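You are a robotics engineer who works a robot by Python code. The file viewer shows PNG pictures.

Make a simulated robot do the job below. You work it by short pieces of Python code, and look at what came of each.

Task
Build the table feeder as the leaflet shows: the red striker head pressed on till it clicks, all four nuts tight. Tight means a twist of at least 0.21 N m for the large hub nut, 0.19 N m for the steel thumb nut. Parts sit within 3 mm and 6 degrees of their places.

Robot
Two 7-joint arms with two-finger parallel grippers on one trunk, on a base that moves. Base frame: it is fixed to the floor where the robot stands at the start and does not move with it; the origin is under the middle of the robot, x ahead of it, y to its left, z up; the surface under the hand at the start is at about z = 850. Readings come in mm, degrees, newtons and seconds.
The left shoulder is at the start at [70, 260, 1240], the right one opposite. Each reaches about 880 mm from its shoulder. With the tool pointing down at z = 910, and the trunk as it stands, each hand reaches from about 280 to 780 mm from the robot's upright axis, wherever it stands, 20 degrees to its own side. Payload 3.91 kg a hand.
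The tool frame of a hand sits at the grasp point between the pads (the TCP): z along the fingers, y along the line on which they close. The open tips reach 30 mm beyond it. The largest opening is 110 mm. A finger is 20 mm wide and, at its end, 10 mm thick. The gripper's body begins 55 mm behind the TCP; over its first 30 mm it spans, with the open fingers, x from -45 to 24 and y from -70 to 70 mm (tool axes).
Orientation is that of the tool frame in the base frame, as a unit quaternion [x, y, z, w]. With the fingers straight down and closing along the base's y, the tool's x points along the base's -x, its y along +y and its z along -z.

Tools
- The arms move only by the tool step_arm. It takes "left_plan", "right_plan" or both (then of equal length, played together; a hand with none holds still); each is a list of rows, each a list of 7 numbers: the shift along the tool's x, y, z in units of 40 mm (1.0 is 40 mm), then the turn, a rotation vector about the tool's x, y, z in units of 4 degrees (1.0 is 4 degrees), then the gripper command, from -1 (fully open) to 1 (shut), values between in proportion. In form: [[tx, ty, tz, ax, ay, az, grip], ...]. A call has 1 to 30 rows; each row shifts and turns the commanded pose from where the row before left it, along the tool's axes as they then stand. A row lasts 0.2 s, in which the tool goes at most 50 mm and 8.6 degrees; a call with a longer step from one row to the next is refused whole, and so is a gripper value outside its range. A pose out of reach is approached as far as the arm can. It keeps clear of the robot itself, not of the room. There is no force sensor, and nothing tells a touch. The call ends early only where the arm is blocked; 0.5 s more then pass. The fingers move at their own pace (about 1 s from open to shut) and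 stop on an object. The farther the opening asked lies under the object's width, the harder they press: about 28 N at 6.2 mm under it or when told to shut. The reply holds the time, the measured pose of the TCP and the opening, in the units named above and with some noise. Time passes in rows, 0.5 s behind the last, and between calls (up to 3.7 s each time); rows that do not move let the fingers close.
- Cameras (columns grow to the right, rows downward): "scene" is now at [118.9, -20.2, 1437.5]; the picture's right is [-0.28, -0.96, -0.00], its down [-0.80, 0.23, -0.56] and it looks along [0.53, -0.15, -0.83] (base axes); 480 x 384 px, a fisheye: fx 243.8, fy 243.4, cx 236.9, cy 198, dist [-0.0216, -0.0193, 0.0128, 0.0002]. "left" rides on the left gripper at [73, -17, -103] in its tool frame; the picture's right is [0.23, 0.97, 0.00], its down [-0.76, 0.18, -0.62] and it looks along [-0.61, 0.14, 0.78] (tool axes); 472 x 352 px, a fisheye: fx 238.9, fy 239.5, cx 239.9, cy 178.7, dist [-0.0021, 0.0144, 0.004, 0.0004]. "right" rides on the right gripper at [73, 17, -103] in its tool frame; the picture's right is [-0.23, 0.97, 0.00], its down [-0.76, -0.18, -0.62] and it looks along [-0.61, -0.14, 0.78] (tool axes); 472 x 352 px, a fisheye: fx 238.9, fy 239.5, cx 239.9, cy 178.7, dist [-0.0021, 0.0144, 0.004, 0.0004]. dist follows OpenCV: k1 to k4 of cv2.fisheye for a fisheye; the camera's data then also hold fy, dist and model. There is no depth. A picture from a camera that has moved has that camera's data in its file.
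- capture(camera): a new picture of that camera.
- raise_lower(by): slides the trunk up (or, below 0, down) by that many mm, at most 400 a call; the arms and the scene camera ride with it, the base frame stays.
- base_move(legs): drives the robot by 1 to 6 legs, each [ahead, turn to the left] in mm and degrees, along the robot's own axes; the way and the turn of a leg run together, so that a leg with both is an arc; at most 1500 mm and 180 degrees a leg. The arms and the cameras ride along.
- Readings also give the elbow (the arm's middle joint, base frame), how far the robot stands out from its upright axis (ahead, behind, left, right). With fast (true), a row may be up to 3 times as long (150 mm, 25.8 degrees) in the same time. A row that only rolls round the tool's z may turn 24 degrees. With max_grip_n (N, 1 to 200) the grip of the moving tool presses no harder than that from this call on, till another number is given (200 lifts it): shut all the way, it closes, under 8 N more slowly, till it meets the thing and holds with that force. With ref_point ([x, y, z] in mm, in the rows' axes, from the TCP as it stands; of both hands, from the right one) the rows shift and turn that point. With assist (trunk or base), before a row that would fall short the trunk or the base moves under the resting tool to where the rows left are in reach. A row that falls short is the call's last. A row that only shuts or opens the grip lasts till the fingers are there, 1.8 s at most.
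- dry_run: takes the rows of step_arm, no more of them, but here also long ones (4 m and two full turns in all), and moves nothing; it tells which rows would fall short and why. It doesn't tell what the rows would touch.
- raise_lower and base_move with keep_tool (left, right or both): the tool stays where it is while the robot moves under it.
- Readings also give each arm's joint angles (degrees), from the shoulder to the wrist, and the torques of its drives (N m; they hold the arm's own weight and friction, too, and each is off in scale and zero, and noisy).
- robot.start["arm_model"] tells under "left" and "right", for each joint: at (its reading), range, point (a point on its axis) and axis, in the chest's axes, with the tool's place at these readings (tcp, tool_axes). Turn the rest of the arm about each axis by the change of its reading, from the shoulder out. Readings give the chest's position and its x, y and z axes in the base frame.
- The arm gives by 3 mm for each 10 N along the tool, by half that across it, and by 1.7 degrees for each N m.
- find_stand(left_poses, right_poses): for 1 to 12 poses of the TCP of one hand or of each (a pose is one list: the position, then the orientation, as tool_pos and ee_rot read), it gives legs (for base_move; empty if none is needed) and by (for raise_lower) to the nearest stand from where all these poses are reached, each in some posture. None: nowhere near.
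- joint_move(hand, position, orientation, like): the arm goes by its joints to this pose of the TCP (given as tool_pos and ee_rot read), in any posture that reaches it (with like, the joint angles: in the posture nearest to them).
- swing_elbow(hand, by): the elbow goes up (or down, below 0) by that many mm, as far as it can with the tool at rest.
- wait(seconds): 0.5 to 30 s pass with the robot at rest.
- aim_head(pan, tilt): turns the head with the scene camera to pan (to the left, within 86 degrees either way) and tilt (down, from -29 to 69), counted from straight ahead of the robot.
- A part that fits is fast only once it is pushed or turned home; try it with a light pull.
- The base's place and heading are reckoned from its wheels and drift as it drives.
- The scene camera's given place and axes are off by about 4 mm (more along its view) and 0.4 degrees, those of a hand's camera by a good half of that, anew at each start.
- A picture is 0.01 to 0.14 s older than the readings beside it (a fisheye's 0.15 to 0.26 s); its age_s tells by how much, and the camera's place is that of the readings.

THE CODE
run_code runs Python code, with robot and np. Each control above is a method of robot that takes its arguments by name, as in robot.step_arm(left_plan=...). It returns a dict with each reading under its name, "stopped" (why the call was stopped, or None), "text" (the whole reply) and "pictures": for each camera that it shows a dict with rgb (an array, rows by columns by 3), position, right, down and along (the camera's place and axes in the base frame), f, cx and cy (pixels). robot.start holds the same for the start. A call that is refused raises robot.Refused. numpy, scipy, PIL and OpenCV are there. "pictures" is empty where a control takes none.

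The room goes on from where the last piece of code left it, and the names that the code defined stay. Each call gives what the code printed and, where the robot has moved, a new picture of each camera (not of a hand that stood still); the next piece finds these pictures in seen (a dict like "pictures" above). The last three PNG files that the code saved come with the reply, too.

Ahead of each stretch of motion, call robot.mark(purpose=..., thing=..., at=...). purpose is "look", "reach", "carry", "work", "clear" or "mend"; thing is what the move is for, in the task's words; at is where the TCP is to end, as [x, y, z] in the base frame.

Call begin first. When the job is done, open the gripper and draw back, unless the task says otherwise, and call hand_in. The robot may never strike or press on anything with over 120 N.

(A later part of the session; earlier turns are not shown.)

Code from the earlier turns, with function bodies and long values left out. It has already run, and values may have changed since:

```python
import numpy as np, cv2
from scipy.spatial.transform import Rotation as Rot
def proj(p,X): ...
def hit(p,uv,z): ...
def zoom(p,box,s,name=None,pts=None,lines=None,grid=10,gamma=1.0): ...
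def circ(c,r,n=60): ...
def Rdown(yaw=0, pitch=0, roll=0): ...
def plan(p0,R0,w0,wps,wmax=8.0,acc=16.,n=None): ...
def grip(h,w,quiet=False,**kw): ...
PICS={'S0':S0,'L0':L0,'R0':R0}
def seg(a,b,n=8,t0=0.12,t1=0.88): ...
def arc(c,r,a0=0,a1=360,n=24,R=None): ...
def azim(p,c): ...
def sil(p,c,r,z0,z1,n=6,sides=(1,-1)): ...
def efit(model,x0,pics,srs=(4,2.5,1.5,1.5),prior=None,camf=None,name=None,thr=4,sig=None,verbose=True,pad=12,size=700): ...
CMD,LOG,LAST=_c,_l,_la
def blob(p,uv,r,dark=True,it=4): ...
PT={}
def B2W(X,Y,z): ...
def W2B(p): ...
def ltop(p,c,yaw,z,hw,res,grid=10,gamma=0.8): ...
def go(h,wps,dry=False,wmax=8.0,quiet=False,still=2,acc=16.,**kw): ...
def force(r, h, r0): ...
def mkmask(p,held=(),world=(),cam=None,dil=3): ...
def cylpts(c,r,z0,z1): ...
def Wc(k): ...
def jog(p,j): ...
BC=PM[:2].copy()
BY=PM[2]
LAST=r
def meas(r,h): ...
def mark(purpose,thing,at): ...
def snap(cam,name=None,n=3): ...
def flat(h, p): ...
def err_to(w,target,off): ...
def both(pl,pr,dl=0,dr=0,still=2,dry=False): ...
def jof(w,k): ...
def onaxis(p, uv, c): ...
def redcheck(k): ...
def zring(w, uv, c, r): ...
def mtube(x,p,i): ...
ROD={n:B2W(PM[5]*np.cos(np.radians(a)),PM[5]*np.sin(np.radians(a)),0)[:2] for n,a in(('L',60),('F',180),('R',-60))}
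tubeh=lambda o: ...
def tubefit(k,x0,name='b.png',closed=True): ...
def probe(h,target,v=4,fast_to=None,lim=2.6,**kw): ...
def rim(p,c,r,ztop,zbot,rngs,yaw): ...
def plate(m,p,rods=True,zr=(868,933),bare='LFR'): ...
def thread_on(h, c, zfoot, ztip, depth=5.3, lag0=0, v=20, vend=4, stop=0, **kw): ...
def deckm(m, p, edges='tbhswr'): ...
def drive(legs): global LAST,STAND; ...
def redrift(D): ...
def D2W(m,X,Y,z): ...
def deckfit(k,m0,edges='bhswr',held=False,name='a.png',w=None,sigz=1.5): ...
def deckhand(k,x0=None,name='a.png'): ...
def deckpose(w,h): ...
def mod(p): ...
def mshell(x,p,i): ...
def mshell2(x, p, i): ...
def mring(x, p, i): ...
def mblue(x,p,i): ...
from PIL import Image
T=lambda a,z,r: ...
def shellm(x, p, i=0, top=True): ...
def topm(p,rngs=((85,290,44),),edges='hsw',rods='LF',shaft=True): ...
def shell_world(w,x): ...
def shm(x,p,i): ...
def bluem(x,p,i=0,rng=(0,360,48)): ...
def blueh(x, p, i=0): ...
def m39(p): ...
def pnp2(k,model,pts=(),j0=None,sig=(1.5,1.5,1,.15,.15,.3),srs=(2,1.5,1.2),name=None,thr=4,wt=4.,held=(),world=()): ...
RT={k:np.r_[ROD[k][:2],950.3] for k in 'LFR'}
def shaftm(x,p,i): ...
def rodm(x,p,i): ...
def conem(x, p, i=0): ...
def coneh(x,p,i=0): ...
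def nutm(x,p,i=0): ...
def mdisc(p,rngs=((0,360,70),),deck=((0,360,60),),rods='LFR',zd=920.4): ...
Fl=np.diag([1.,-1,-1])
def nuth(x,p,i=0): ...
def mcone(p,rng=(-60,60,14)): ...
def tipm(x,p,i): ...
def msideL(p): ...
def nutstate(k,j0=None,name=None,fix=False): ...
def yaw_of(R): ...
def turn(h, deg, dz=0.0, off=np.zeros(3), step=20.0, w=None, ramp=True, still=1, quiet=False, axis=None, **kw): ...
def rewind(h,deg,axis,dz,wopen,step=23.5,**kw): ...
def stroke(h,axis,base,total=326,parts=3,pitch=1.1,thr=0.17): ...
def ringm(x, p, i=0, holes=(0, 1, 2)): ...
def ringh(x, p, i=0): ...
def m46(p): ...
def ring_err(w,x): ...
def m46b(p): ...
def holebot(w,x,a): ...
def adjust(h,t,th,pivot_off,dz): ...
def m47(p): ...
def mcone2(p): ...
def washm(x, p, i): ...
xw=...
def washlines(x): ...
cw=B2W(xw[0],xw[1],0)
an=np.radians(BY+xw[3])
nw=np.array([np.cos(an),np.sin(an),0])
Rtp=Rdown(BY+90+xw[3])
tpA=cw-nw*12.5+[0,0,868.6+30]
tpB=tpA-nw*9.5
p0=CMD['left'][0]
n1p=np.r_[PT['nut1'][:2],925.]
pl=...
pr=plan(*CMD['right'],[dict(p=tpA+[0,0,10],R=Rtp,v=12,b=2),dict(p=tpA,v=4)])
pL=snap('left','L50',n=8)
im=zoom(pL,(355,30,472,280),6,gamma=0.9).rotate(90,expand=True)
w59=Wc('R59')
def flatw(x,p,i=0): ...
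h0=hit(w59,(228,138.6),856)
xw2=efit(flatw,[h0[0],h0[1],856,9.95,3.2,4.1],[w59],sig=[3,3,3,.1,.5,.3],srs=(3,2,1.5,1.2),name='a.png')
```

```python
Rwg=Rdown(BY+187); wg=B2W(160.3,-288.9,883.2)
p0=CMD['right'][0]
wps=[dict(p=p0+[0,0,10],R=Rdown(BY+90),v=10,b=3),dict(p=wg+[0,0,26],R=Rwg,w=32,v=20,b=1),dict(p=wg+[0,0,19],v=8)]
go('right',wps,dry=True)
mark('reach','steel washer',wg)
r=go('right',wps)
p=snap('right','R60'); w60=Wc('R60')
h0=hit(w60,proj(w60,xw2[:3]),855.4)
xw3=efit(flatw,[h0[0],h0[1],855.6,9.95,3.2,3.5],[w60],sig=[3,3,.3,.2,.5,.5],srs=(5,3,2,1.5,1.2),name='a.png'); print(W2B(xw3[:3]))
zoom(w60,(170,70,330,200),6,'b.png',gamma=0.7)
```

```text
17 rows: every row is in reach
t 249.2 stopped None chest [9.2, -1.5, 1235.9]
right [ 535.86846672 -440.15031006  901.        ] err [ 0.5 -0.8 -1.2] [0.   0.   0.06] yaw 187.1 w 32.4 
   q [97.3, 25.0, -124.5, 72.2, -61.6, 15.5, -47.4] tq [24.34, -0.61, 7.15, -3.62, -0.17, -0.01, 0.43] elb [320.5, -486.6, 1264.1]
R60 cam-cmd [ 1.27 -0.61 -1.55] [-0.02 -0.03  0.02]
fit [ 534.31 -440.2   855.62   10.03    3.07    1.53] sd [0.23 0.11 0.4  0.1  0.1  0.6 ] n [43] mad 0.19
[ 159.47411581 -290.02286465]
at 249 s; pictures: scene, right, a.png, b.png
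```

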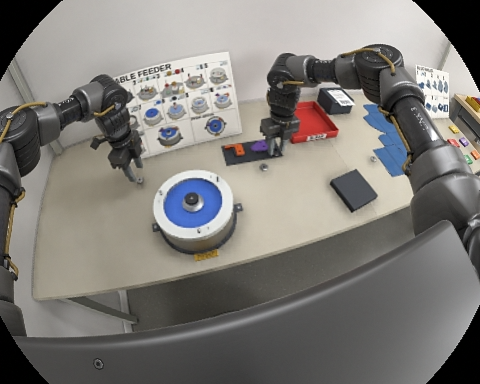

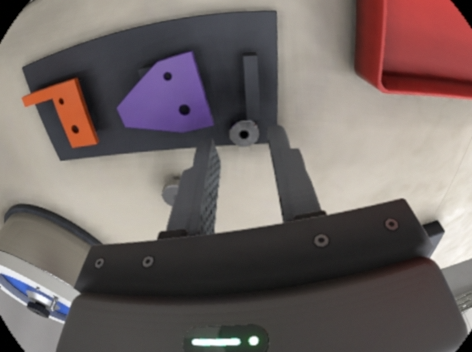

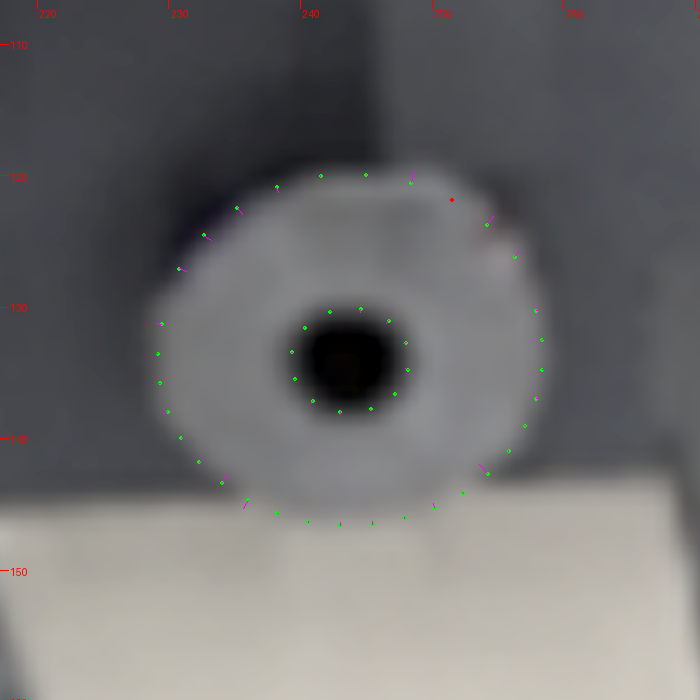

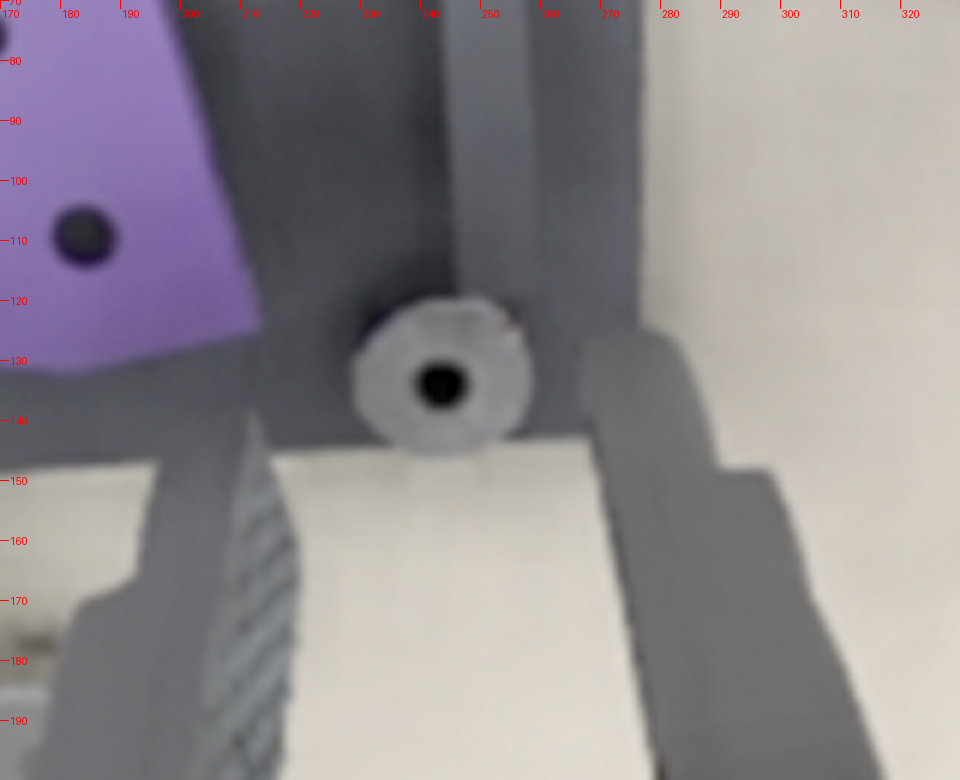

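```python
from scipy.optimize import least_squares
ims=[np.array(zoom(Wc('R60'),(10,0,300,180),6,gamma=0.7))]
Image.fromarray(ims[0]).save('a.png')
def bl(k,uv,r=5): 
    try: return np.array(blob(PICS[k],uv,r))[:2]
    except Exception as e_: print(e_); return np.array(uv)
FE={'puR':{'R57':bl('R57',(231.5,160.7),6),'R58':bl('R58',(218.7,195.3),6),'R60':bl('R60',(184,109.3),7)},
    'puC':{'R57':(243.3,142.0),'R58':(226.3,172.3),'R60':(213.5,124.7)},
    'wash':{'R59':bl('R59',(228,138.6),6),'R60':bl('R60',(243.5,134),6)},
    'mat':{'R57':(264.7,79.3),'R58':(243,98),'R59':(232.3,100)}}
print(FE)
ks=['R57','R58','R59','R60']; WS={k:Wc(k) for k in ks}
pri={k:((PICS[k]['read'][0]-PICS[k]['cmd'][0])) for k in ks}; m_=np.mean(list(pri.values()),0); print(pri)
def res(x):
    r=[]
    for i,(n,ob) in enumerate(FE.items()):
        for k,uv in ob.items(): r+=list((proj(jog(WS[k],np.r_[x[12+3*ks.index(k):15+3*ks.index(k)],0,0,0]),x[3*i:3*i+3])-uv)/0.4)
    for j,k in enumerate(ks): r+=list((x[12+3*j:15+3*j]-0.6*(pri[k]-m_))/0.6)
    return np.array(r)
o=least_squares(res,np.r_[PT['puR'],B2W(176,-272,870),xw3[:3],B2W(150,-312,852),np.zeros(12)])
sd=np.sqrt(np.diag(np.linalg.inv(o.jac.T@o.jac)))
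for i,n in enumerate(FE): print(n,W2B(o.x[3*i:3*i+3]).round(1),o.x[3*i+2].round(1),sd[3*i+2].round(1))
print(o.x[12:].reshape(4,3).round(2),np.abs(o.fun).max())
```

```text
setting an array element with a sequence. The requested array has an inhomogeneous shape after 1 dimensions. The detected shape was (2,) + inhomogeneous part.
setting an array element with a sequence. The requested array has an inhomogeneous shape after 1 dimensions. The detected shape was (2,) + inhomogeneous part.
setting an array element with a sequence. The requested array has an inhomogeneous shape after 1 dimensions. The detected shape was (2,) + inhomogeneous part.
setting an array element with a sequence. The requested array has an inhomogeneous shape after 1 dimensions. The detected shape was (2,) + inhomogeneous part.
setting an array element with a sequence. The requested array has an inhomogeneous shape after 1 dimensions. The detected shape was (2,) + inhomogeneous part.
{'puR': {'R57': array([231.5, 160.7]), 'R58': array([218.7, 195.3]), 'R60': array([184. , 109.3])}, 'puC': {'R57': (243.3, 142.0), 'R58': (226.3, 172.3), 'R60': (213.5, 124.7)}, 'wash': {'R59': array([228. , 138.6]), 'R60': array([243.5, 134. ])}, 'mat': {'R57': (264.7, 79.3), 'R58': (243, 98), 'R59': (232.3, 100)}}
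{'R57': array([ 2.39522992, -0.70574765,  0.2       ]), 'R58': array([ 1.17283491, -0.00423875, -0.4       ]), 'R59': array([ 2.06203096, -0.16726079, -1.3       ]), 'R60': array([ 0.47366133, -0.82441502, -1.2       ])}
puR [ 188.8 -258.1] 872.0 1.0
puC [ 176.1 -273.6] 870.9 0.9
wash [ 161.3 -290.5] 858.7 1.0
mat [ 150.3 -312.2] 850.9 3.0
[[-0.21 -0.11  0.25]
 [-0.4   0.37  0.43]
 [ 0.92  0.14 -0.21]
 [-0.31 -0.41 -0.47]] 2.0472934832781675
at 249 s; pictures: a.png
```

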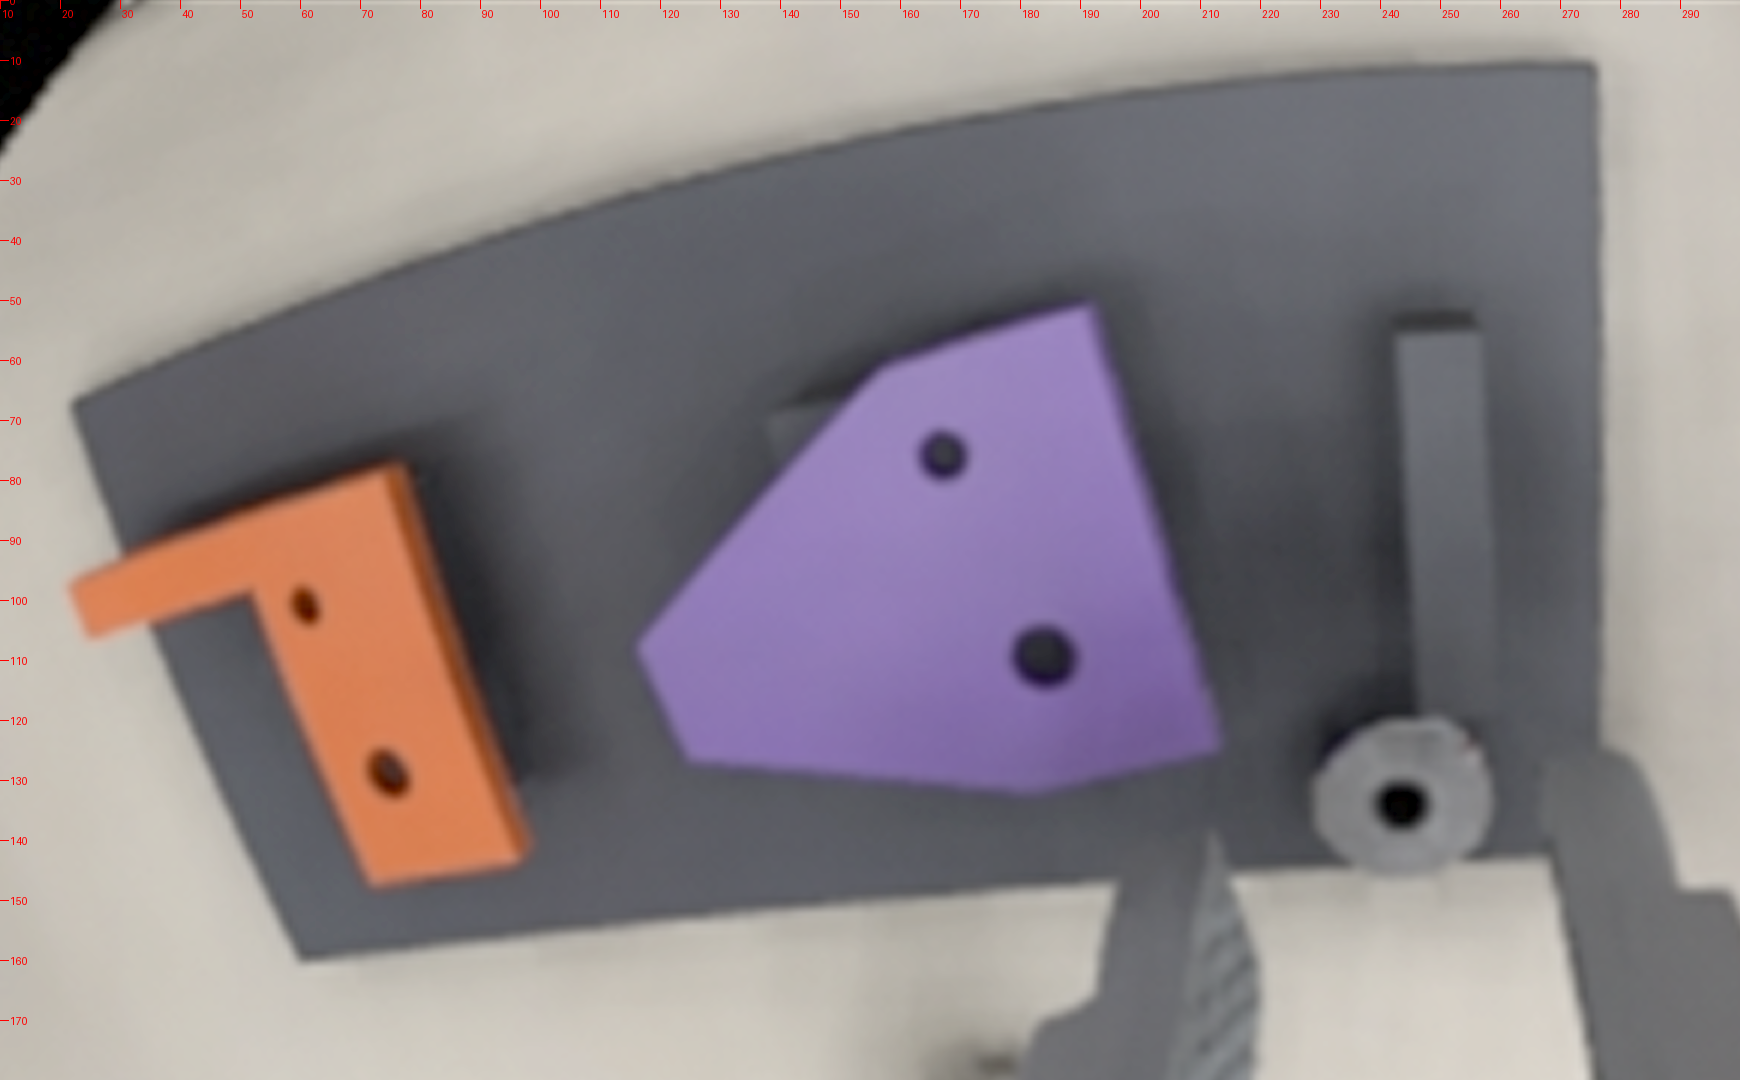

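```python
wg=B2W(160.5,-290.1,884.6); r0=LAST
r=go('right',[dict(p=wg+[0,0,4],v=8,b=1),dict(p=wg,v=2.5)],still=0)
print(force(r,'right',r0))
r=grip('right',0); print(force(r,'right',r0))
p=snap('right','R61')
f=flat('right',p)
def washh(x,p,i=0):
    Rr=Rot.from_euler('xy',x[3:5],degrees=True).as_matrix(); c=np.array(x[:3])
    return [arc(c,x[5],135,225,12,R=Rr),arc(c,x[6],0,360,14,R=Rr),arc(c+Rr@[0,0,-x[7]],x[5],-35,45,8,R=Rr)]
xw61=efit(washh,[1,0.13,-26.3,0,0,9.85,3.1,3.5],[f],sig=[3,.1,2,.5,.5,.3,.3,1],srs=(4,3,2,1.5,1.2),name='a.png',thr=3)
zoom(p,(200,110,290,190),10,'b.png',gamma=0.7)
```

```text
t 250.1 stopped None chest [9.6, -1.6, 1235.9]
right [ 536.57136543 -441.64895391  885.4       ] err [ 1.3 -1.1  0.8] [-0.01 -0.11 -0.06] yaw 186.9 w 32.4 
   q [95.5, 24.6, -124.8, 70.8, -60.4, 14.9, -47.9] tq [22.86, 0.41, 6.79, -2.98, -0.37, 0.06, 0.41] elb [324.6, -487.5, 1255.5]
[1.9 0.4 1.3]
t 250.9 stopped None chest [9.0, -1.2, 1235.9]
right [ 536.47117229 -441.54914743  885.4       ] err [ 1.2 -1.   0.8] [-0.01 -0.11 -0.06] yaw 186.9 w 18.7 
   q [95.5, 24.6, -124.8, 70.6, -60.4, 15.0, -48.0] tq [21.85, -0.55, 6.29, -3.39, -0.08, 0.03, 0.35] elb [321.9, -487.7, 1251.5]
[-0.4  0.2  4.8]
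R61 cam-cmd [ 3.01 -0.15 -0.29] [-0.04 -0.14 -0.05]
fit [  0.66   0.14 -26.74   0.12  -0.02   9.45   3.06   1.73] sd [0.69 0.12 1.16 0.66 0.65 0.17 0.08 0.51] n [32] mad 0.07
at 251 s; pictures: scene, right, a.png, b.png
```

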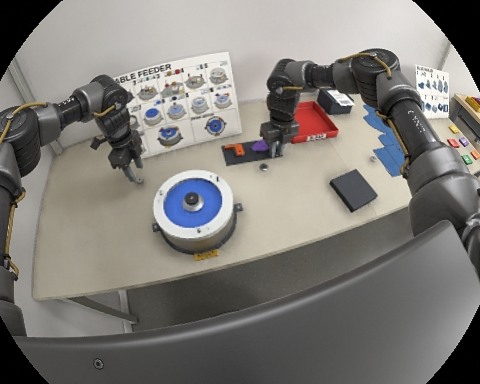

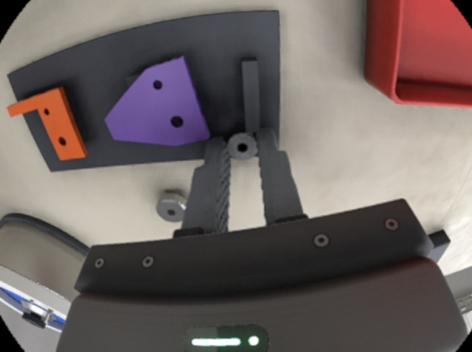

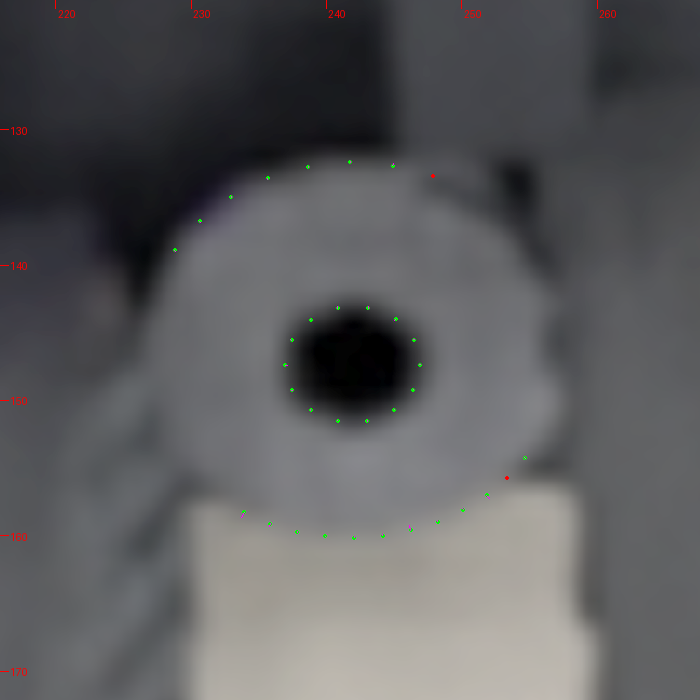

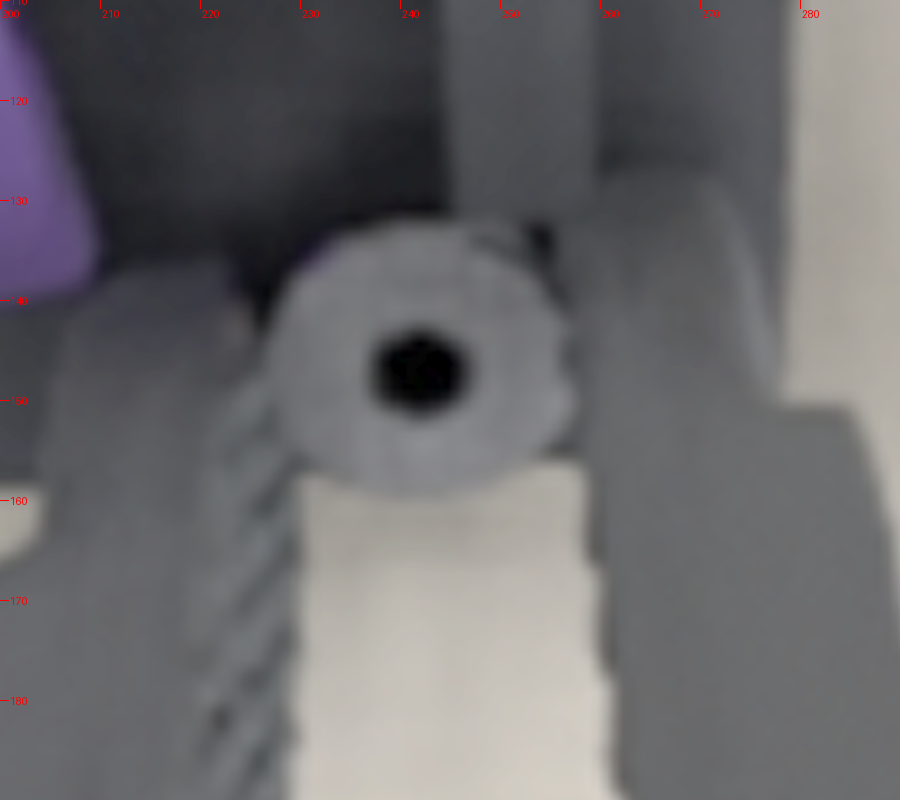

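```python
xwh=np.array([0.9,0.14,-26.3,0,0,9.45,3.06,1.7]); OFFW=np.array([0.9,-0.14,30.])
Rwf=Rdown(BY+128); hovw=np.r_[ROD['F'][:2],950.3+14]-Rwf@OFFW-np.array([1.6,0,-0.8])
p0=CMD['right'][0]
wps=[dict(p=p0+[0,0,24],v=10,b=4),dict(p=p0+(hovw-p0)*[.35,.35,0]+[0,0,118],R=Rdown(BY+166),v=44,b=40),dict(p=hovw+[0,0,5],R=Rwf,v=46,b=3),dict(p=hovw,v=5)]
pl=plan(*CMD['right'],wps,acc=13)
for a_ in pl: print(W2B(a_[0]).round(0),round(a_[0][2]-30),end=' | ')
d=go('right',wps,dry=True,acc=13)
if 'every row' in d['text']:
    mark('carry','steel washer',hovw+[0,0,-30])
    r=go('right',wps,acc=13)
    p=snap('right','R62'); w=Wc('R62')
    f=flat('right',p); xw62=efit(washh,xwh,[f],sig=[3,.1,.1,.5,.5,.3,.3,1],srs=(3,2,1.5,1.2),thr=3)
    zoom(w,(130,20,400,230),5,'a.png',gamma=1.0,pts=[RT[k] for k in 'LRF']+[np.r_[ROD['F'][:2],933.7]],lines=[circ(np.r_[BC[:2],933.7],99.43,120),circ(np.r_[BC[:2],933.7],73.46,120)])
```

```text
[ 161. -290.] 863 | [ 161. -290.] 873 | [ 157. -286.] 882 | [ 146. -273.] 895 | [ 127. -251.] 915 | [ 104. -224.] 940 | [  80. -196.] 963 | [  51. -162.] 972 | [  22. -128.] 972 | [ -8. -93.] 971 | [-38. -58.] 971 | [-63. -29.] 970 | [-79. -10.] 970 | [-87.  -1.] 970 | [-88.   0.] 965 | 15 rows: every row is in reach
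t 254.5 stopped None chest [8.6, -0.3, 1234.4]
right [369.30486587 -97.07169389 994.        ] err [ 0.9 -0.1 -1.1] [ 0.03 -0.16 -0.01] yaw 128.0 w 18.7 
   q [106.1, -1.6, -102.9, 118.6, -70.7, 7.7, 82.3] tq [18.32, 2.16, 7.98, -2.72, -0.27, -0.04, 0.35] elb [378.2, -323.7, 1332.4]
R62 cam-cmd [ 0.67 -0.23 -2.47] [-0.   -0.3  -0.16]
fit [  2.07  -0.01 -26.31   0.22   0.15  10.31   2.56  -4.99] sd [0.18 0.13 0.13 0.68 0.69 0.19 0.13 0.74] n [32] mad 0.22
at 255 s; pictures: scene, right, a.png
```

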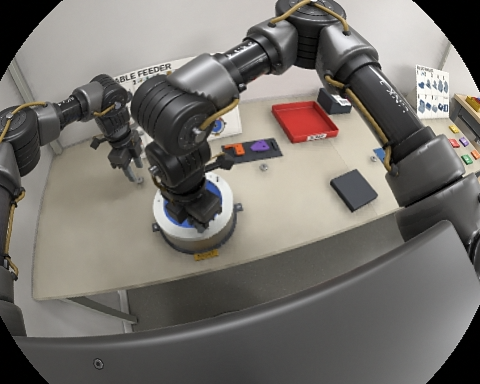

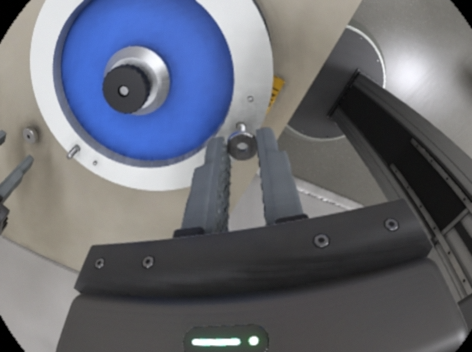

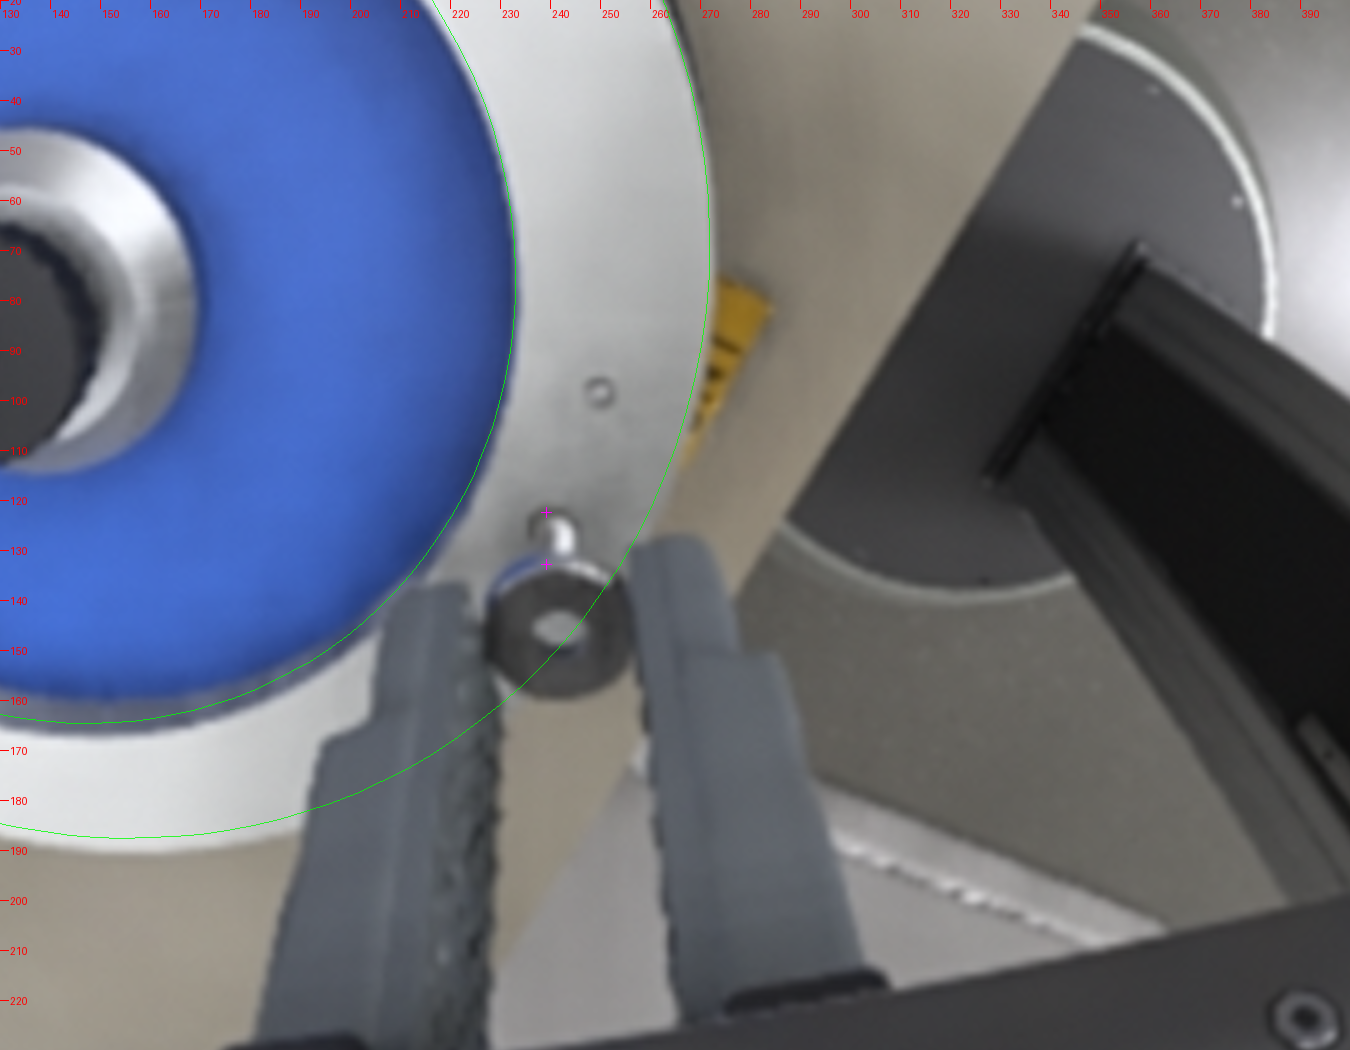

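```python
ZR=933.7
def mring(p,ro=((0,360,80),),ri=((0,360,70),),rods='LFR',c=None):
    c=np.r_[BC[:2] if c is None else c,ZR]; E=[]
    for a,b,n in ro:
        P,T=arc(c,99.43,BY+a,BY+b,n); face=((p['position']-P)*(P-c)).sum(1)>0; E.append((P[~face],T[~face]))
    for a,b,n in ri: E.append(arc(c,73.46,BY+a,BY+b,n))
    for k in rods: E+=sil(p,ROD[k],2.55,936.5,947,4)
    return [e for e in E if len(e[0])]
heldw=[cylpts([0.9,0,0],11,25,31)]
w62=pnp2('R62',lambda p:mring(p,rods=''),j0=[1,-1,-1.5,0,-0.2,-0.1],held=heldw,srs=(4,3,2,1.5,1.2),sig=(1.5,1.5,1.5,.15,.15,.05),name='b.png')
print(jof(w62,'R62'))
def washh2(x,p,i=0):
    Rr=Rot.from_euler('xy',x[3:5],degrees=True).as_matrix(); c=np.array(x[:3]); cb=c+Rr@[0,0,-x[7]]
    return [arc(c,x[5],125,235,14,R=Rr),arc(c,x[5],-45,40,10,R=Rr),arc(c,x[6],-70,45,7,R=Rr),arc(cb,x[6],115,215,7,R=Rr)]
f=flat('right',PICS['R62'])
xw62=efit(washh2,[0.9,0.14,-26.2,0,0,9.6,3.1,3.8],[f],sig=[3,.1,.3,.5,.5,.3,.3,1],prior=lambda x:[(x[2]-x[7]+30)/0.2],srs=(2,1.5,1.2),thr=3,name='c.png')
tp,tR=w62['tool']
a=zoom(w62,(222,112,262,165),16,gamma=0.8,pts=[RT['F'],np.r_[ROD['F'][:2],ZR]],lines=[circ(np.r_[ROD['F'][:2],ZR],3.36)]+[np.array([e[0][0],e[0][-1]]) for e in sil(w62,ROD['F'],2.6,932,952,4)])
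b=zoom(w62,(55,130,108,183),16*40/53,gamma=0.8,pts=[RT['L'],np.r_[ROD['L'][:2],ZR]],lines=[circ(np.r_[ROD['L'][:2],ZR],3.36),circ(RT['L'],2.6)])
im=Image.new('RGB',(1290,850)); im.paste(a,(0,0)); im.paste(b,(645,0)); im.save('a.png')
print(err_to(w62,RT['F'],Fl@(xw62[:3]-[0,0,xw62[7]])))
```

```text
fit [-0.4  -0.79  0.21 -0.06  0.04 -0.  ] sd [0.19 0.27 0.31 0.12 0.12 0.07] n [96] mad 0.12
[ 0.60161218 -1.79244236 -1.29321525]
fit [  1.06   0.08 -25.85  -0.15   0.     9.14   3.58   4.31] sd [0.24 0.09 0.42 0.63 0.65 0.09 0.11 0.34] n [37] mad 0.11
[  0.90398163   1.99365315 -13.35121286]
at 255 s; pictures: b.png, c.png, a.png
```

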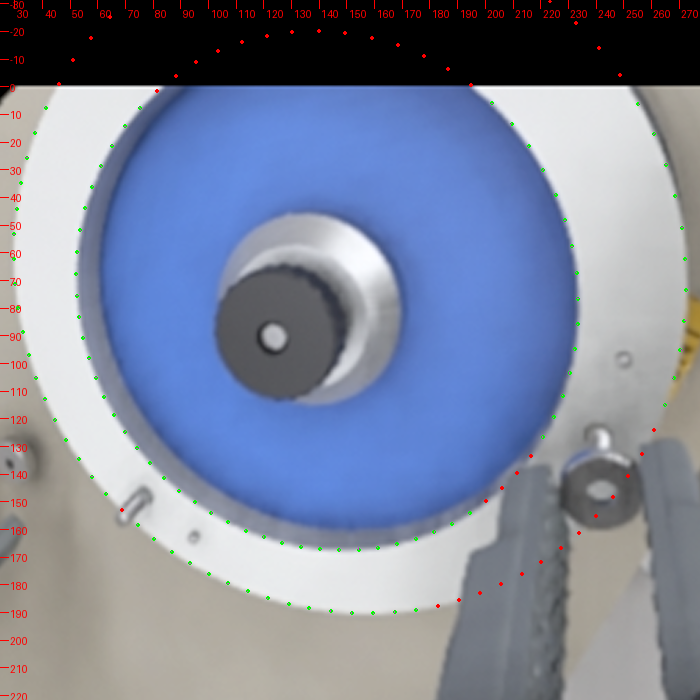

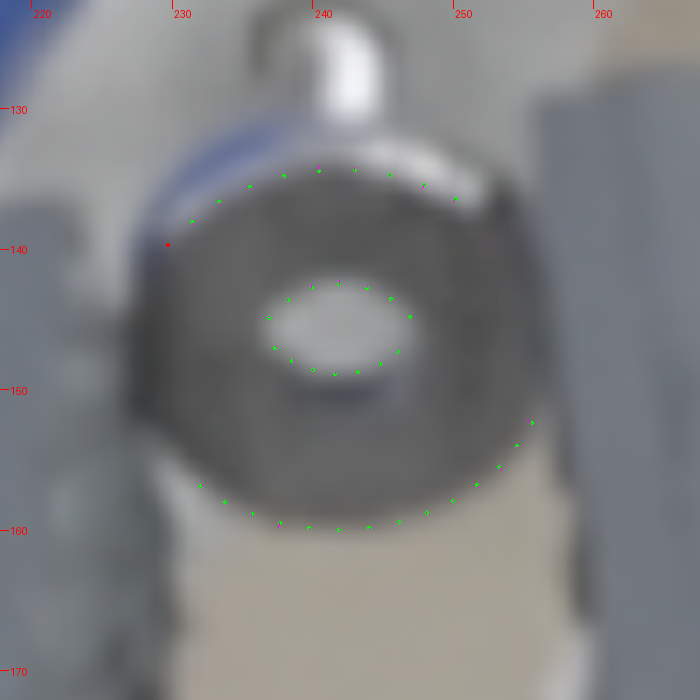

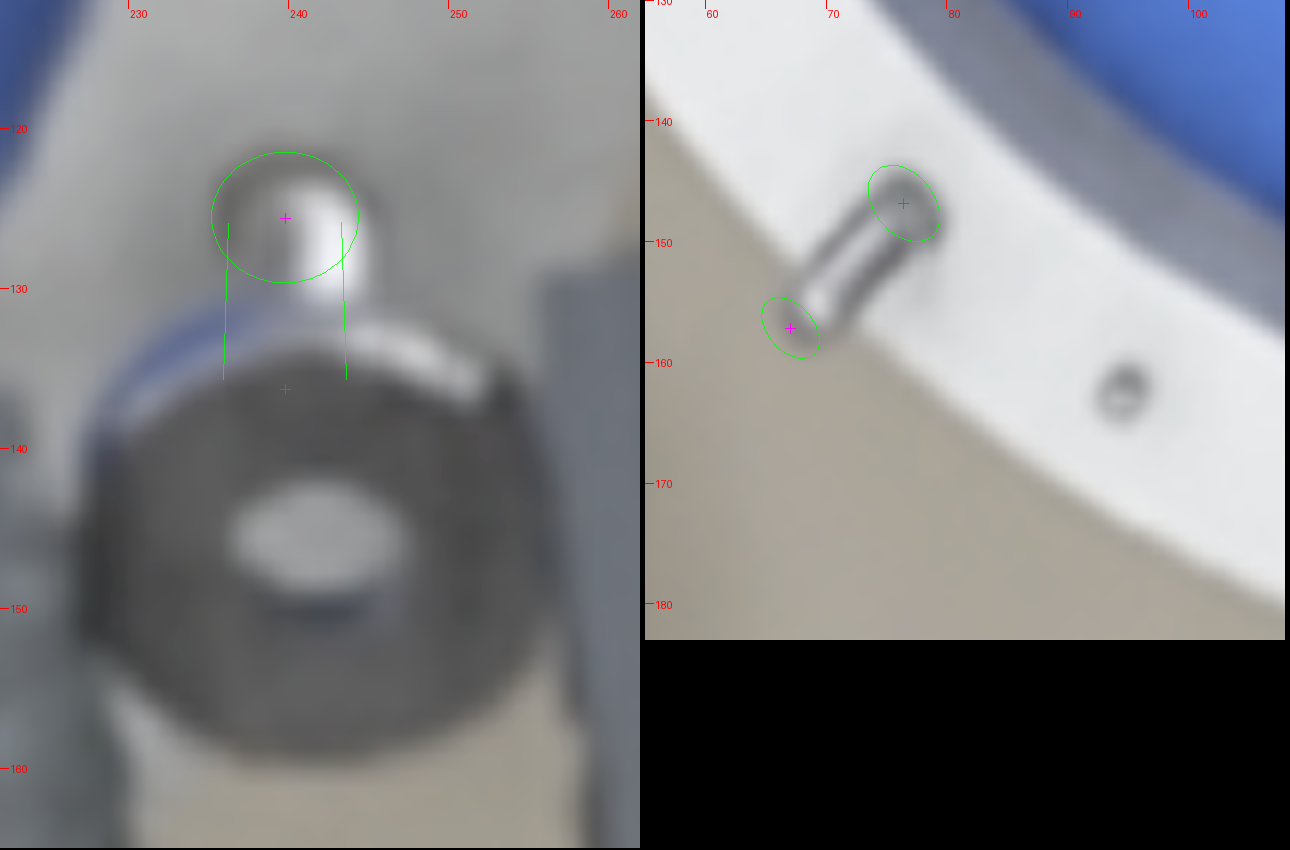

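```python
ROFF=np.array([-0.74,-0.43,0])   # rods relative to the ring's frame
offw=Fl@np.array([1.0,0.1,-30.1])
e=err_to(w62,RT['F']+ROFF,offw); print(e)
r=go('right',[dict(p=CMD['right'][0]+[e[0],e[1],e[2]+3.0],v=5)])
p=snap('right','R63')
w63=pnp2('R63',lambda p:mring(p,rods=''),j0=jof(w62,'R62').tolist()+[0,-0.2,-0.1],held=heldw,srs=(4,3,2,1.5,1.2),sig=(1.5,1.5,1.5,.15,.15,.05))
e=err_to(w63,RT['F']+ROFF,offw); print(jof(w63,'R63'),e)
zoom(w63,(222,112,262,165),16,'a.png',gamma=0.8,pts=[RT['F']+ROFF,np.r_[ROD['F'][:2],ZR]+ROFF],lines=[circ(np.r_[ROD['F'][:2],ZR],3.36)])
```

```text
[  0.17219286   1.50472888 -13.4092811 ]
t 255.6 stopped None chest [8.7, -0.3, 1234.4]
right [370.40099712 -95.06957095 983.8       ] err [ 1.9  0.4 -0.9] [-0.03 -0.25 -0.01] yaw 128.0 w 18.7 
   q [104.8, -2.1, -103.9, 118.0, -70.5, 6.2, 82.0] tq [19.06, 2.96, 8.57, -2.21, -0.28, 0.03, 0.38] elb [379.1, -319.5, 1322.4]
R63 cam-cmd [ 1.88  0.88 -2.12] [ 0.01 -0.23 -0.1 ]
fit [ 0.28 -0.34 -0.82 -0.02  0.02 -0.  ] sd [0.16 0.24 0.29 0.12 0.12 0.07] n [89] mad 0.10
[ 0.88207066 -2.12957642 -2.11278768] [-0.29195314  0.31589738 -2.18001148]
at 256 s; pictures: scene, right, a.png
```

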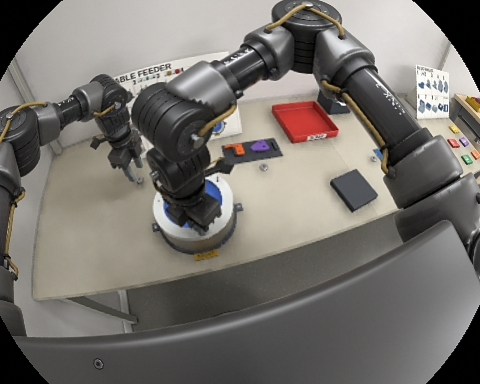

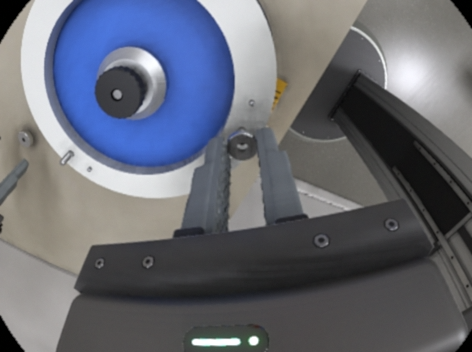

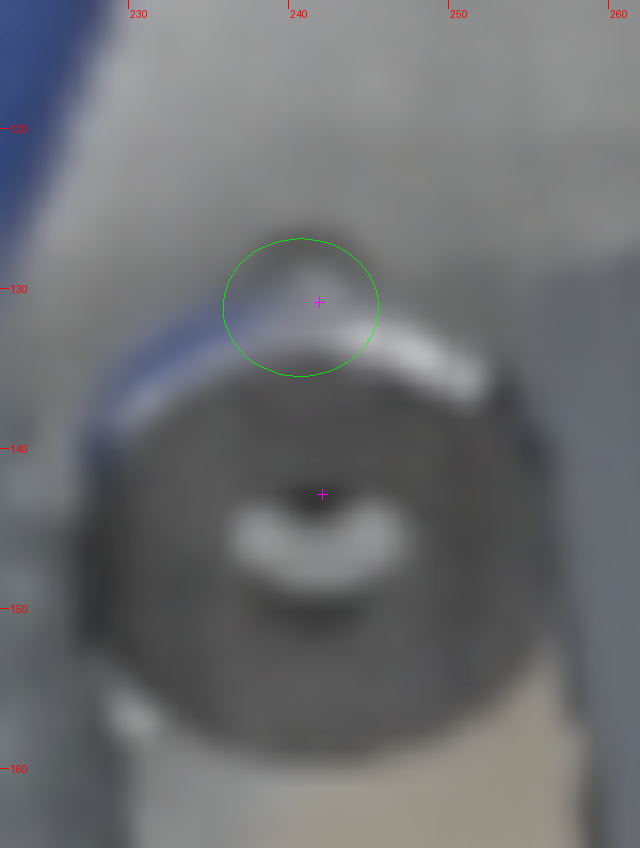

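```python
pcur=CMD['right'][0].copy(); c=pcur+[-0.1,0.1,-(2.2+16.6)]; r0=LAST
r=go('right',[dict(p=pcur+[-0.1,0.1,-7],v=2.5)],still=0,quiet=True)
fz=force(r,'right',r0); lag=meas(r,'right')[0]-CMD['right'][0]; print(fz,lag)
if lag[2]<1.2 and fz[2]<5:
    r=go('right',[dict(p=c+[0,0,3],v=5,b=1),dict(p=c,v=2.5)]); print(force(r,'right',r0))
p=snap('right','R64')
w64=pnp2('R64',lambda p:mring(p,rods=''),j0=jof(w63,'R63').tolist()+[0,-0.2,-0.1],held=heldw,srs=(4,3,2,1.5,1.2),sig=(1.5,1.5,1.5,.15,.15,.05))
print(err_to(w64,np.r_[ROD['F'][:2],ZR]+ROFF,offw))
zoom(w64,(200,100,290,190),9,'a.png',gamma=0.8)
```

```text
[-0.3 -0.4  1.3] [ 2.56027478 -0.94321148 -2.0907189 ]
t 257.9 stopped None chest [10.4, -0.4, 1235.5]
right [368.30061438 -94.87363135 964.2       ] err [-0.1  0.5 -1.7] [-0.03 -0.25 -0.01] yaw 128.0 w 18.6 
   q [103.1, -2.7, -106.3, 117.1, -69.2, 4.0, 81.3] tq [18.58, 1.93, 7.76, -2.1, -0.31, 0.08, 0.38] elb [380.1, -315.6, 1311.7]
[ 0.3 -0.5  2.6]
R64 cam-cmd [ 2.12  0.93 -2.  ] [ 0.03 -0.21 -0.15]
fit [ 0.37 -0.21  1.17 -0.01  0.04 -0.  ] sd [0.13 0.2  0.25 0.11 0.11 0.07] n [85] mad 0.11
[-0.54982158  0.41563881 -1.15439342]
at 258 s; pictures: scene, right, a.png
```

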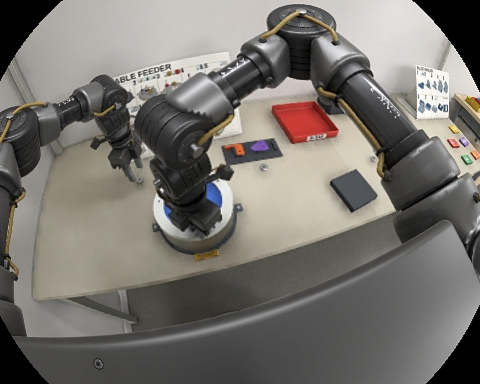

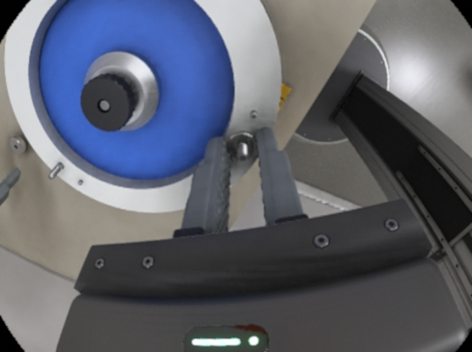

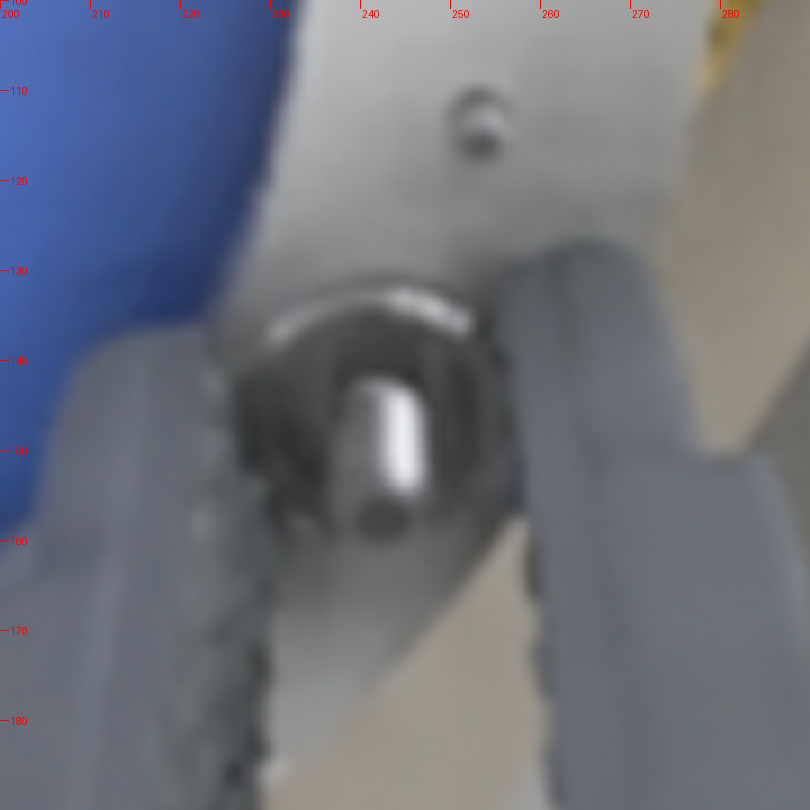

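```python
w60=Wc('R60'); w61=Wc('R61')
def outline(w,rod,pin,V,z):
    a=hit(w,rod,z); b=hit(w,pin,z); d=b-a; an=np.degrees(np.arctan2(d[1],d[0]))-7.5
    Rz=Rot.from_euler('z',an,degrees=True).as_matrix(); Q=np.array([(hit(w,v,z)-a)@Rz for v in V])[:,:2]
    print('rod',W2B(a).round(1),'spacing',np.linalg.norm(d).round(2),'tangent az',round(an-BY,2)); print(Q.round(1)); return a,an,Q
for z in(870,871.5):
    pa,pan,PQ=outline(w60,(184,109.3),(167.2,75.8),[(192.3,50.3),(213.6,124.6),(182.5,132.4),(124.8,126.6),(116,107.8),(157,61.3)],z)
    oa,oan,OQ=outline(w60,(74.7,128.7),(60.8,100.8),[(74.2,76.8),(96,143.3),(71.8,147.7),(52,98.3),(25,106.5),(21.2,97.3)],z)
print(2*85.5*np.sin(np.radians(7.5)))
for k,w_,uv in(('F',w62,(249.9,98.3)),('F',w64,(253.3,113.3)),('L',w62,(94.6,162.6))):
    for z in(ZR,ZR+1.5,ZR+3):
        q=W2B(hit(w_,uv,z)); print(k,z,np.hypot(*q).round(2),np.degrees(np.arctan2(q[1],q[0])).round(2))
Image.fromarray(ltop(w61,B2W(195,-215,0),BY,871.5,75,0.15,grid=10,gamma=0.6)).save('a.png')
```

```text
rod [ 188.1 -257. ] spacing 22.65 tangent az 6.47
[[ 32.3 -15. ]
 [-14.1 -14.5]
 [-14.6   6. ]
 [ -0.   42.6]
 [ 14.   42.7]
 [ 32.4   5.9]]
rod [ 189.6 -173. ] spacing 22.65 tangent az -2.12
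[[ 35.6 -15.2]
 [-14.1 -13.9]
 [-14.7  10.7]
 [ 26.   10.3]
 [ 26.6  41.8]
 [ 34.3  41.9]]
rod [ 188.6 -257.4] spacing 22.39 tangent az 6.47
[[ 32.  -14.9]
 [-14.  -14.3]
 [-14.4   6. ]
 [ -0.   42.1]
 [ 13.8  42.2]
 [ 32.    5.8]]
rod [ 190.1 -174.4] spacing 22.39 tangent az -2.12
[[ 35.1 -15. ]
 [-13.9 -13.7]
 [-14.5  10.6]
 [ 25.7  10.2]
 [ 26.3  41.3]
 [ 33.9  41.4]]
22.31997886962882
F 933.7 85.82 -164.93
F 935.2 85.67 -164.59
F 936.7 85.52 -164.25
F 933.7 85.83 -165.04
F 935.2 85.64 -164.63
F 936.7 85.44 -164.22
L 933.7 87.12 75.19
L 935.2 85.53 75.4
L 936.7 83.95 75.62
at 258 s; pictures: a.png
```

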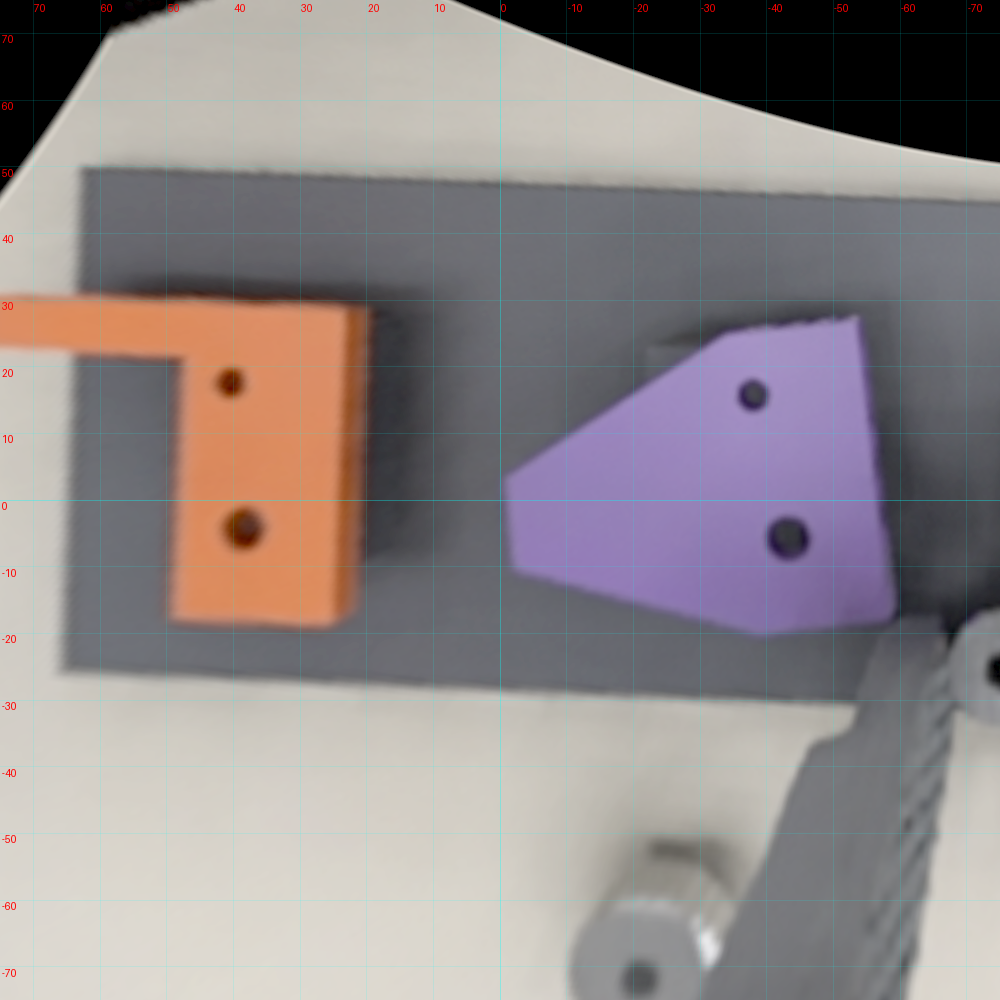

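```python
pa,pan,PQ=outline(w60,(184,109.3),(167.2,75.8),[(192.3,50.3)],871.9)
Rzp=Rot.from_euler('z',pan,degrees=True).as_matrix(); pg=pa+Rzp@[7,13.75,0]; pg[2]=897.0; Rpg=Rdown(pan+180)
mark('clear','steel washer',CMD['right'][0]+[0,0,30])
r=grip('right',30,quiet=True)
p0=CMD['right'][0]; hp=pg+[0,0,18]
wps=[dict(p=p0+[0,0,30],v=16,b=6),dict(p=p0+(hp-p0)*[.68,.68,0]+[0,0,30],R=Rdown(BY+170),w=55,v=46,b=35),dict(p=hp,R=Rpg,w=67,v=40)]
pl=plan(*CMD['right'],wps)
for a_ in pl: print(W2B(a_[0]).round(0),round(a_[0][2]-30),end=' | ')
d=go('right',wps,dry=True)
if 'every row' in d['text']:
    mark('reach','purple part',pg)
    r=go('right',wps)
    p=snap('right','R65'); w65=Wc('R65')
PU=np.array([(32,-14.5),(-14,-14.5),(-14,6),(0,42),(14,42),(32,6)]); PINU=np.array([85.5*np.sin(np.radians(15)),85.5*(1-np.cos(np.radians(15)))])
def partm(Q,x,edges=None,rh=3.2,rp=2.3):
    # x: rod hole x,y,z(top), yaw of the tangent, rx, ry
    Rr=Rot.from_euler('zyx',[x[3],x[5],x[4]],degrees=True).as_matrix(); c=np.array(x[:3]); V=[c+Rr@np.r_[q,0] for q in Q]
    E=[seg(V[i],V[(i+1)%len(V)],max(3,int(np.linalg.norm(V[i]-V[(i+1)%len(V)])/4)),0.15,0.85) for i in (edges if edges is not None else range(len(V)))]
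    return E+[arc(c,rh,0,360,12,R=Rr),arc(c+Rr@np.r_[PINU,0],rp,0,360,10,R=Rr)]
w65['mask']=mkmask(w65,cam=w65)
xp65=efit(lambda x,p,i:partm(PU,x),[pa[0],pa[1],871.9,pan,0,0],[w65],sig=[3,3,1,3,.3,.3],srs=(4,3,2,1.5,1.2),name='a.png')
print(pa,pan)
```

```text
rod [ 188.8 -257.5] spacing 22.32 tangent az 6.47
[[ 31.9 -14.8]]
[-88.   2.] 947 | [-88.   2.] 962 | [-73. -11.] 966 | [-45. -36.] 966 | [-11. -65.] 966 | [ 24. -95.] 966 | [  58. -125.] 966 | [  93. -155.] 964 | [ 121. -180.] 950 | [ 146. -202.] 928 | [ 171. -223.] 906 | [ 187. -237.] 891 | [ 194. -243.] 885 | 13 rows: every row is in reach
t 261.8 stopped None chest [10.1, -0.8, 1238.1]
right [ 579.39781812 -403.5660844   914.1       ] err [-0.3 -0.  -0.9] [-0.02 -0.23 -0.22] yaw 186.2 w 66.6 
   q [97.3, 15.5, -127.4, 61.3, -61.1, 22.4, -46.4] tq [26.63, 0.59, 6.71, -4.22, -0.17, -0.03, 0.42] elb [352.0, -434.6, 1263.6]
R65 cam-cmd [ 0.57  0.38 -1.89] [-0.08 -0.12 -0.21]
fit [ 571.78 -416.88  869.89   -8.12    0.06    0.84] sd [0.23 0.11 0.45 0.29 0.36 0.6 ] n [65] mad 0.15
[ 570.86637984 -416.13583652  871.9       ] -8.15490942696776
at 262 s; pictures: scene, right, a.png
```

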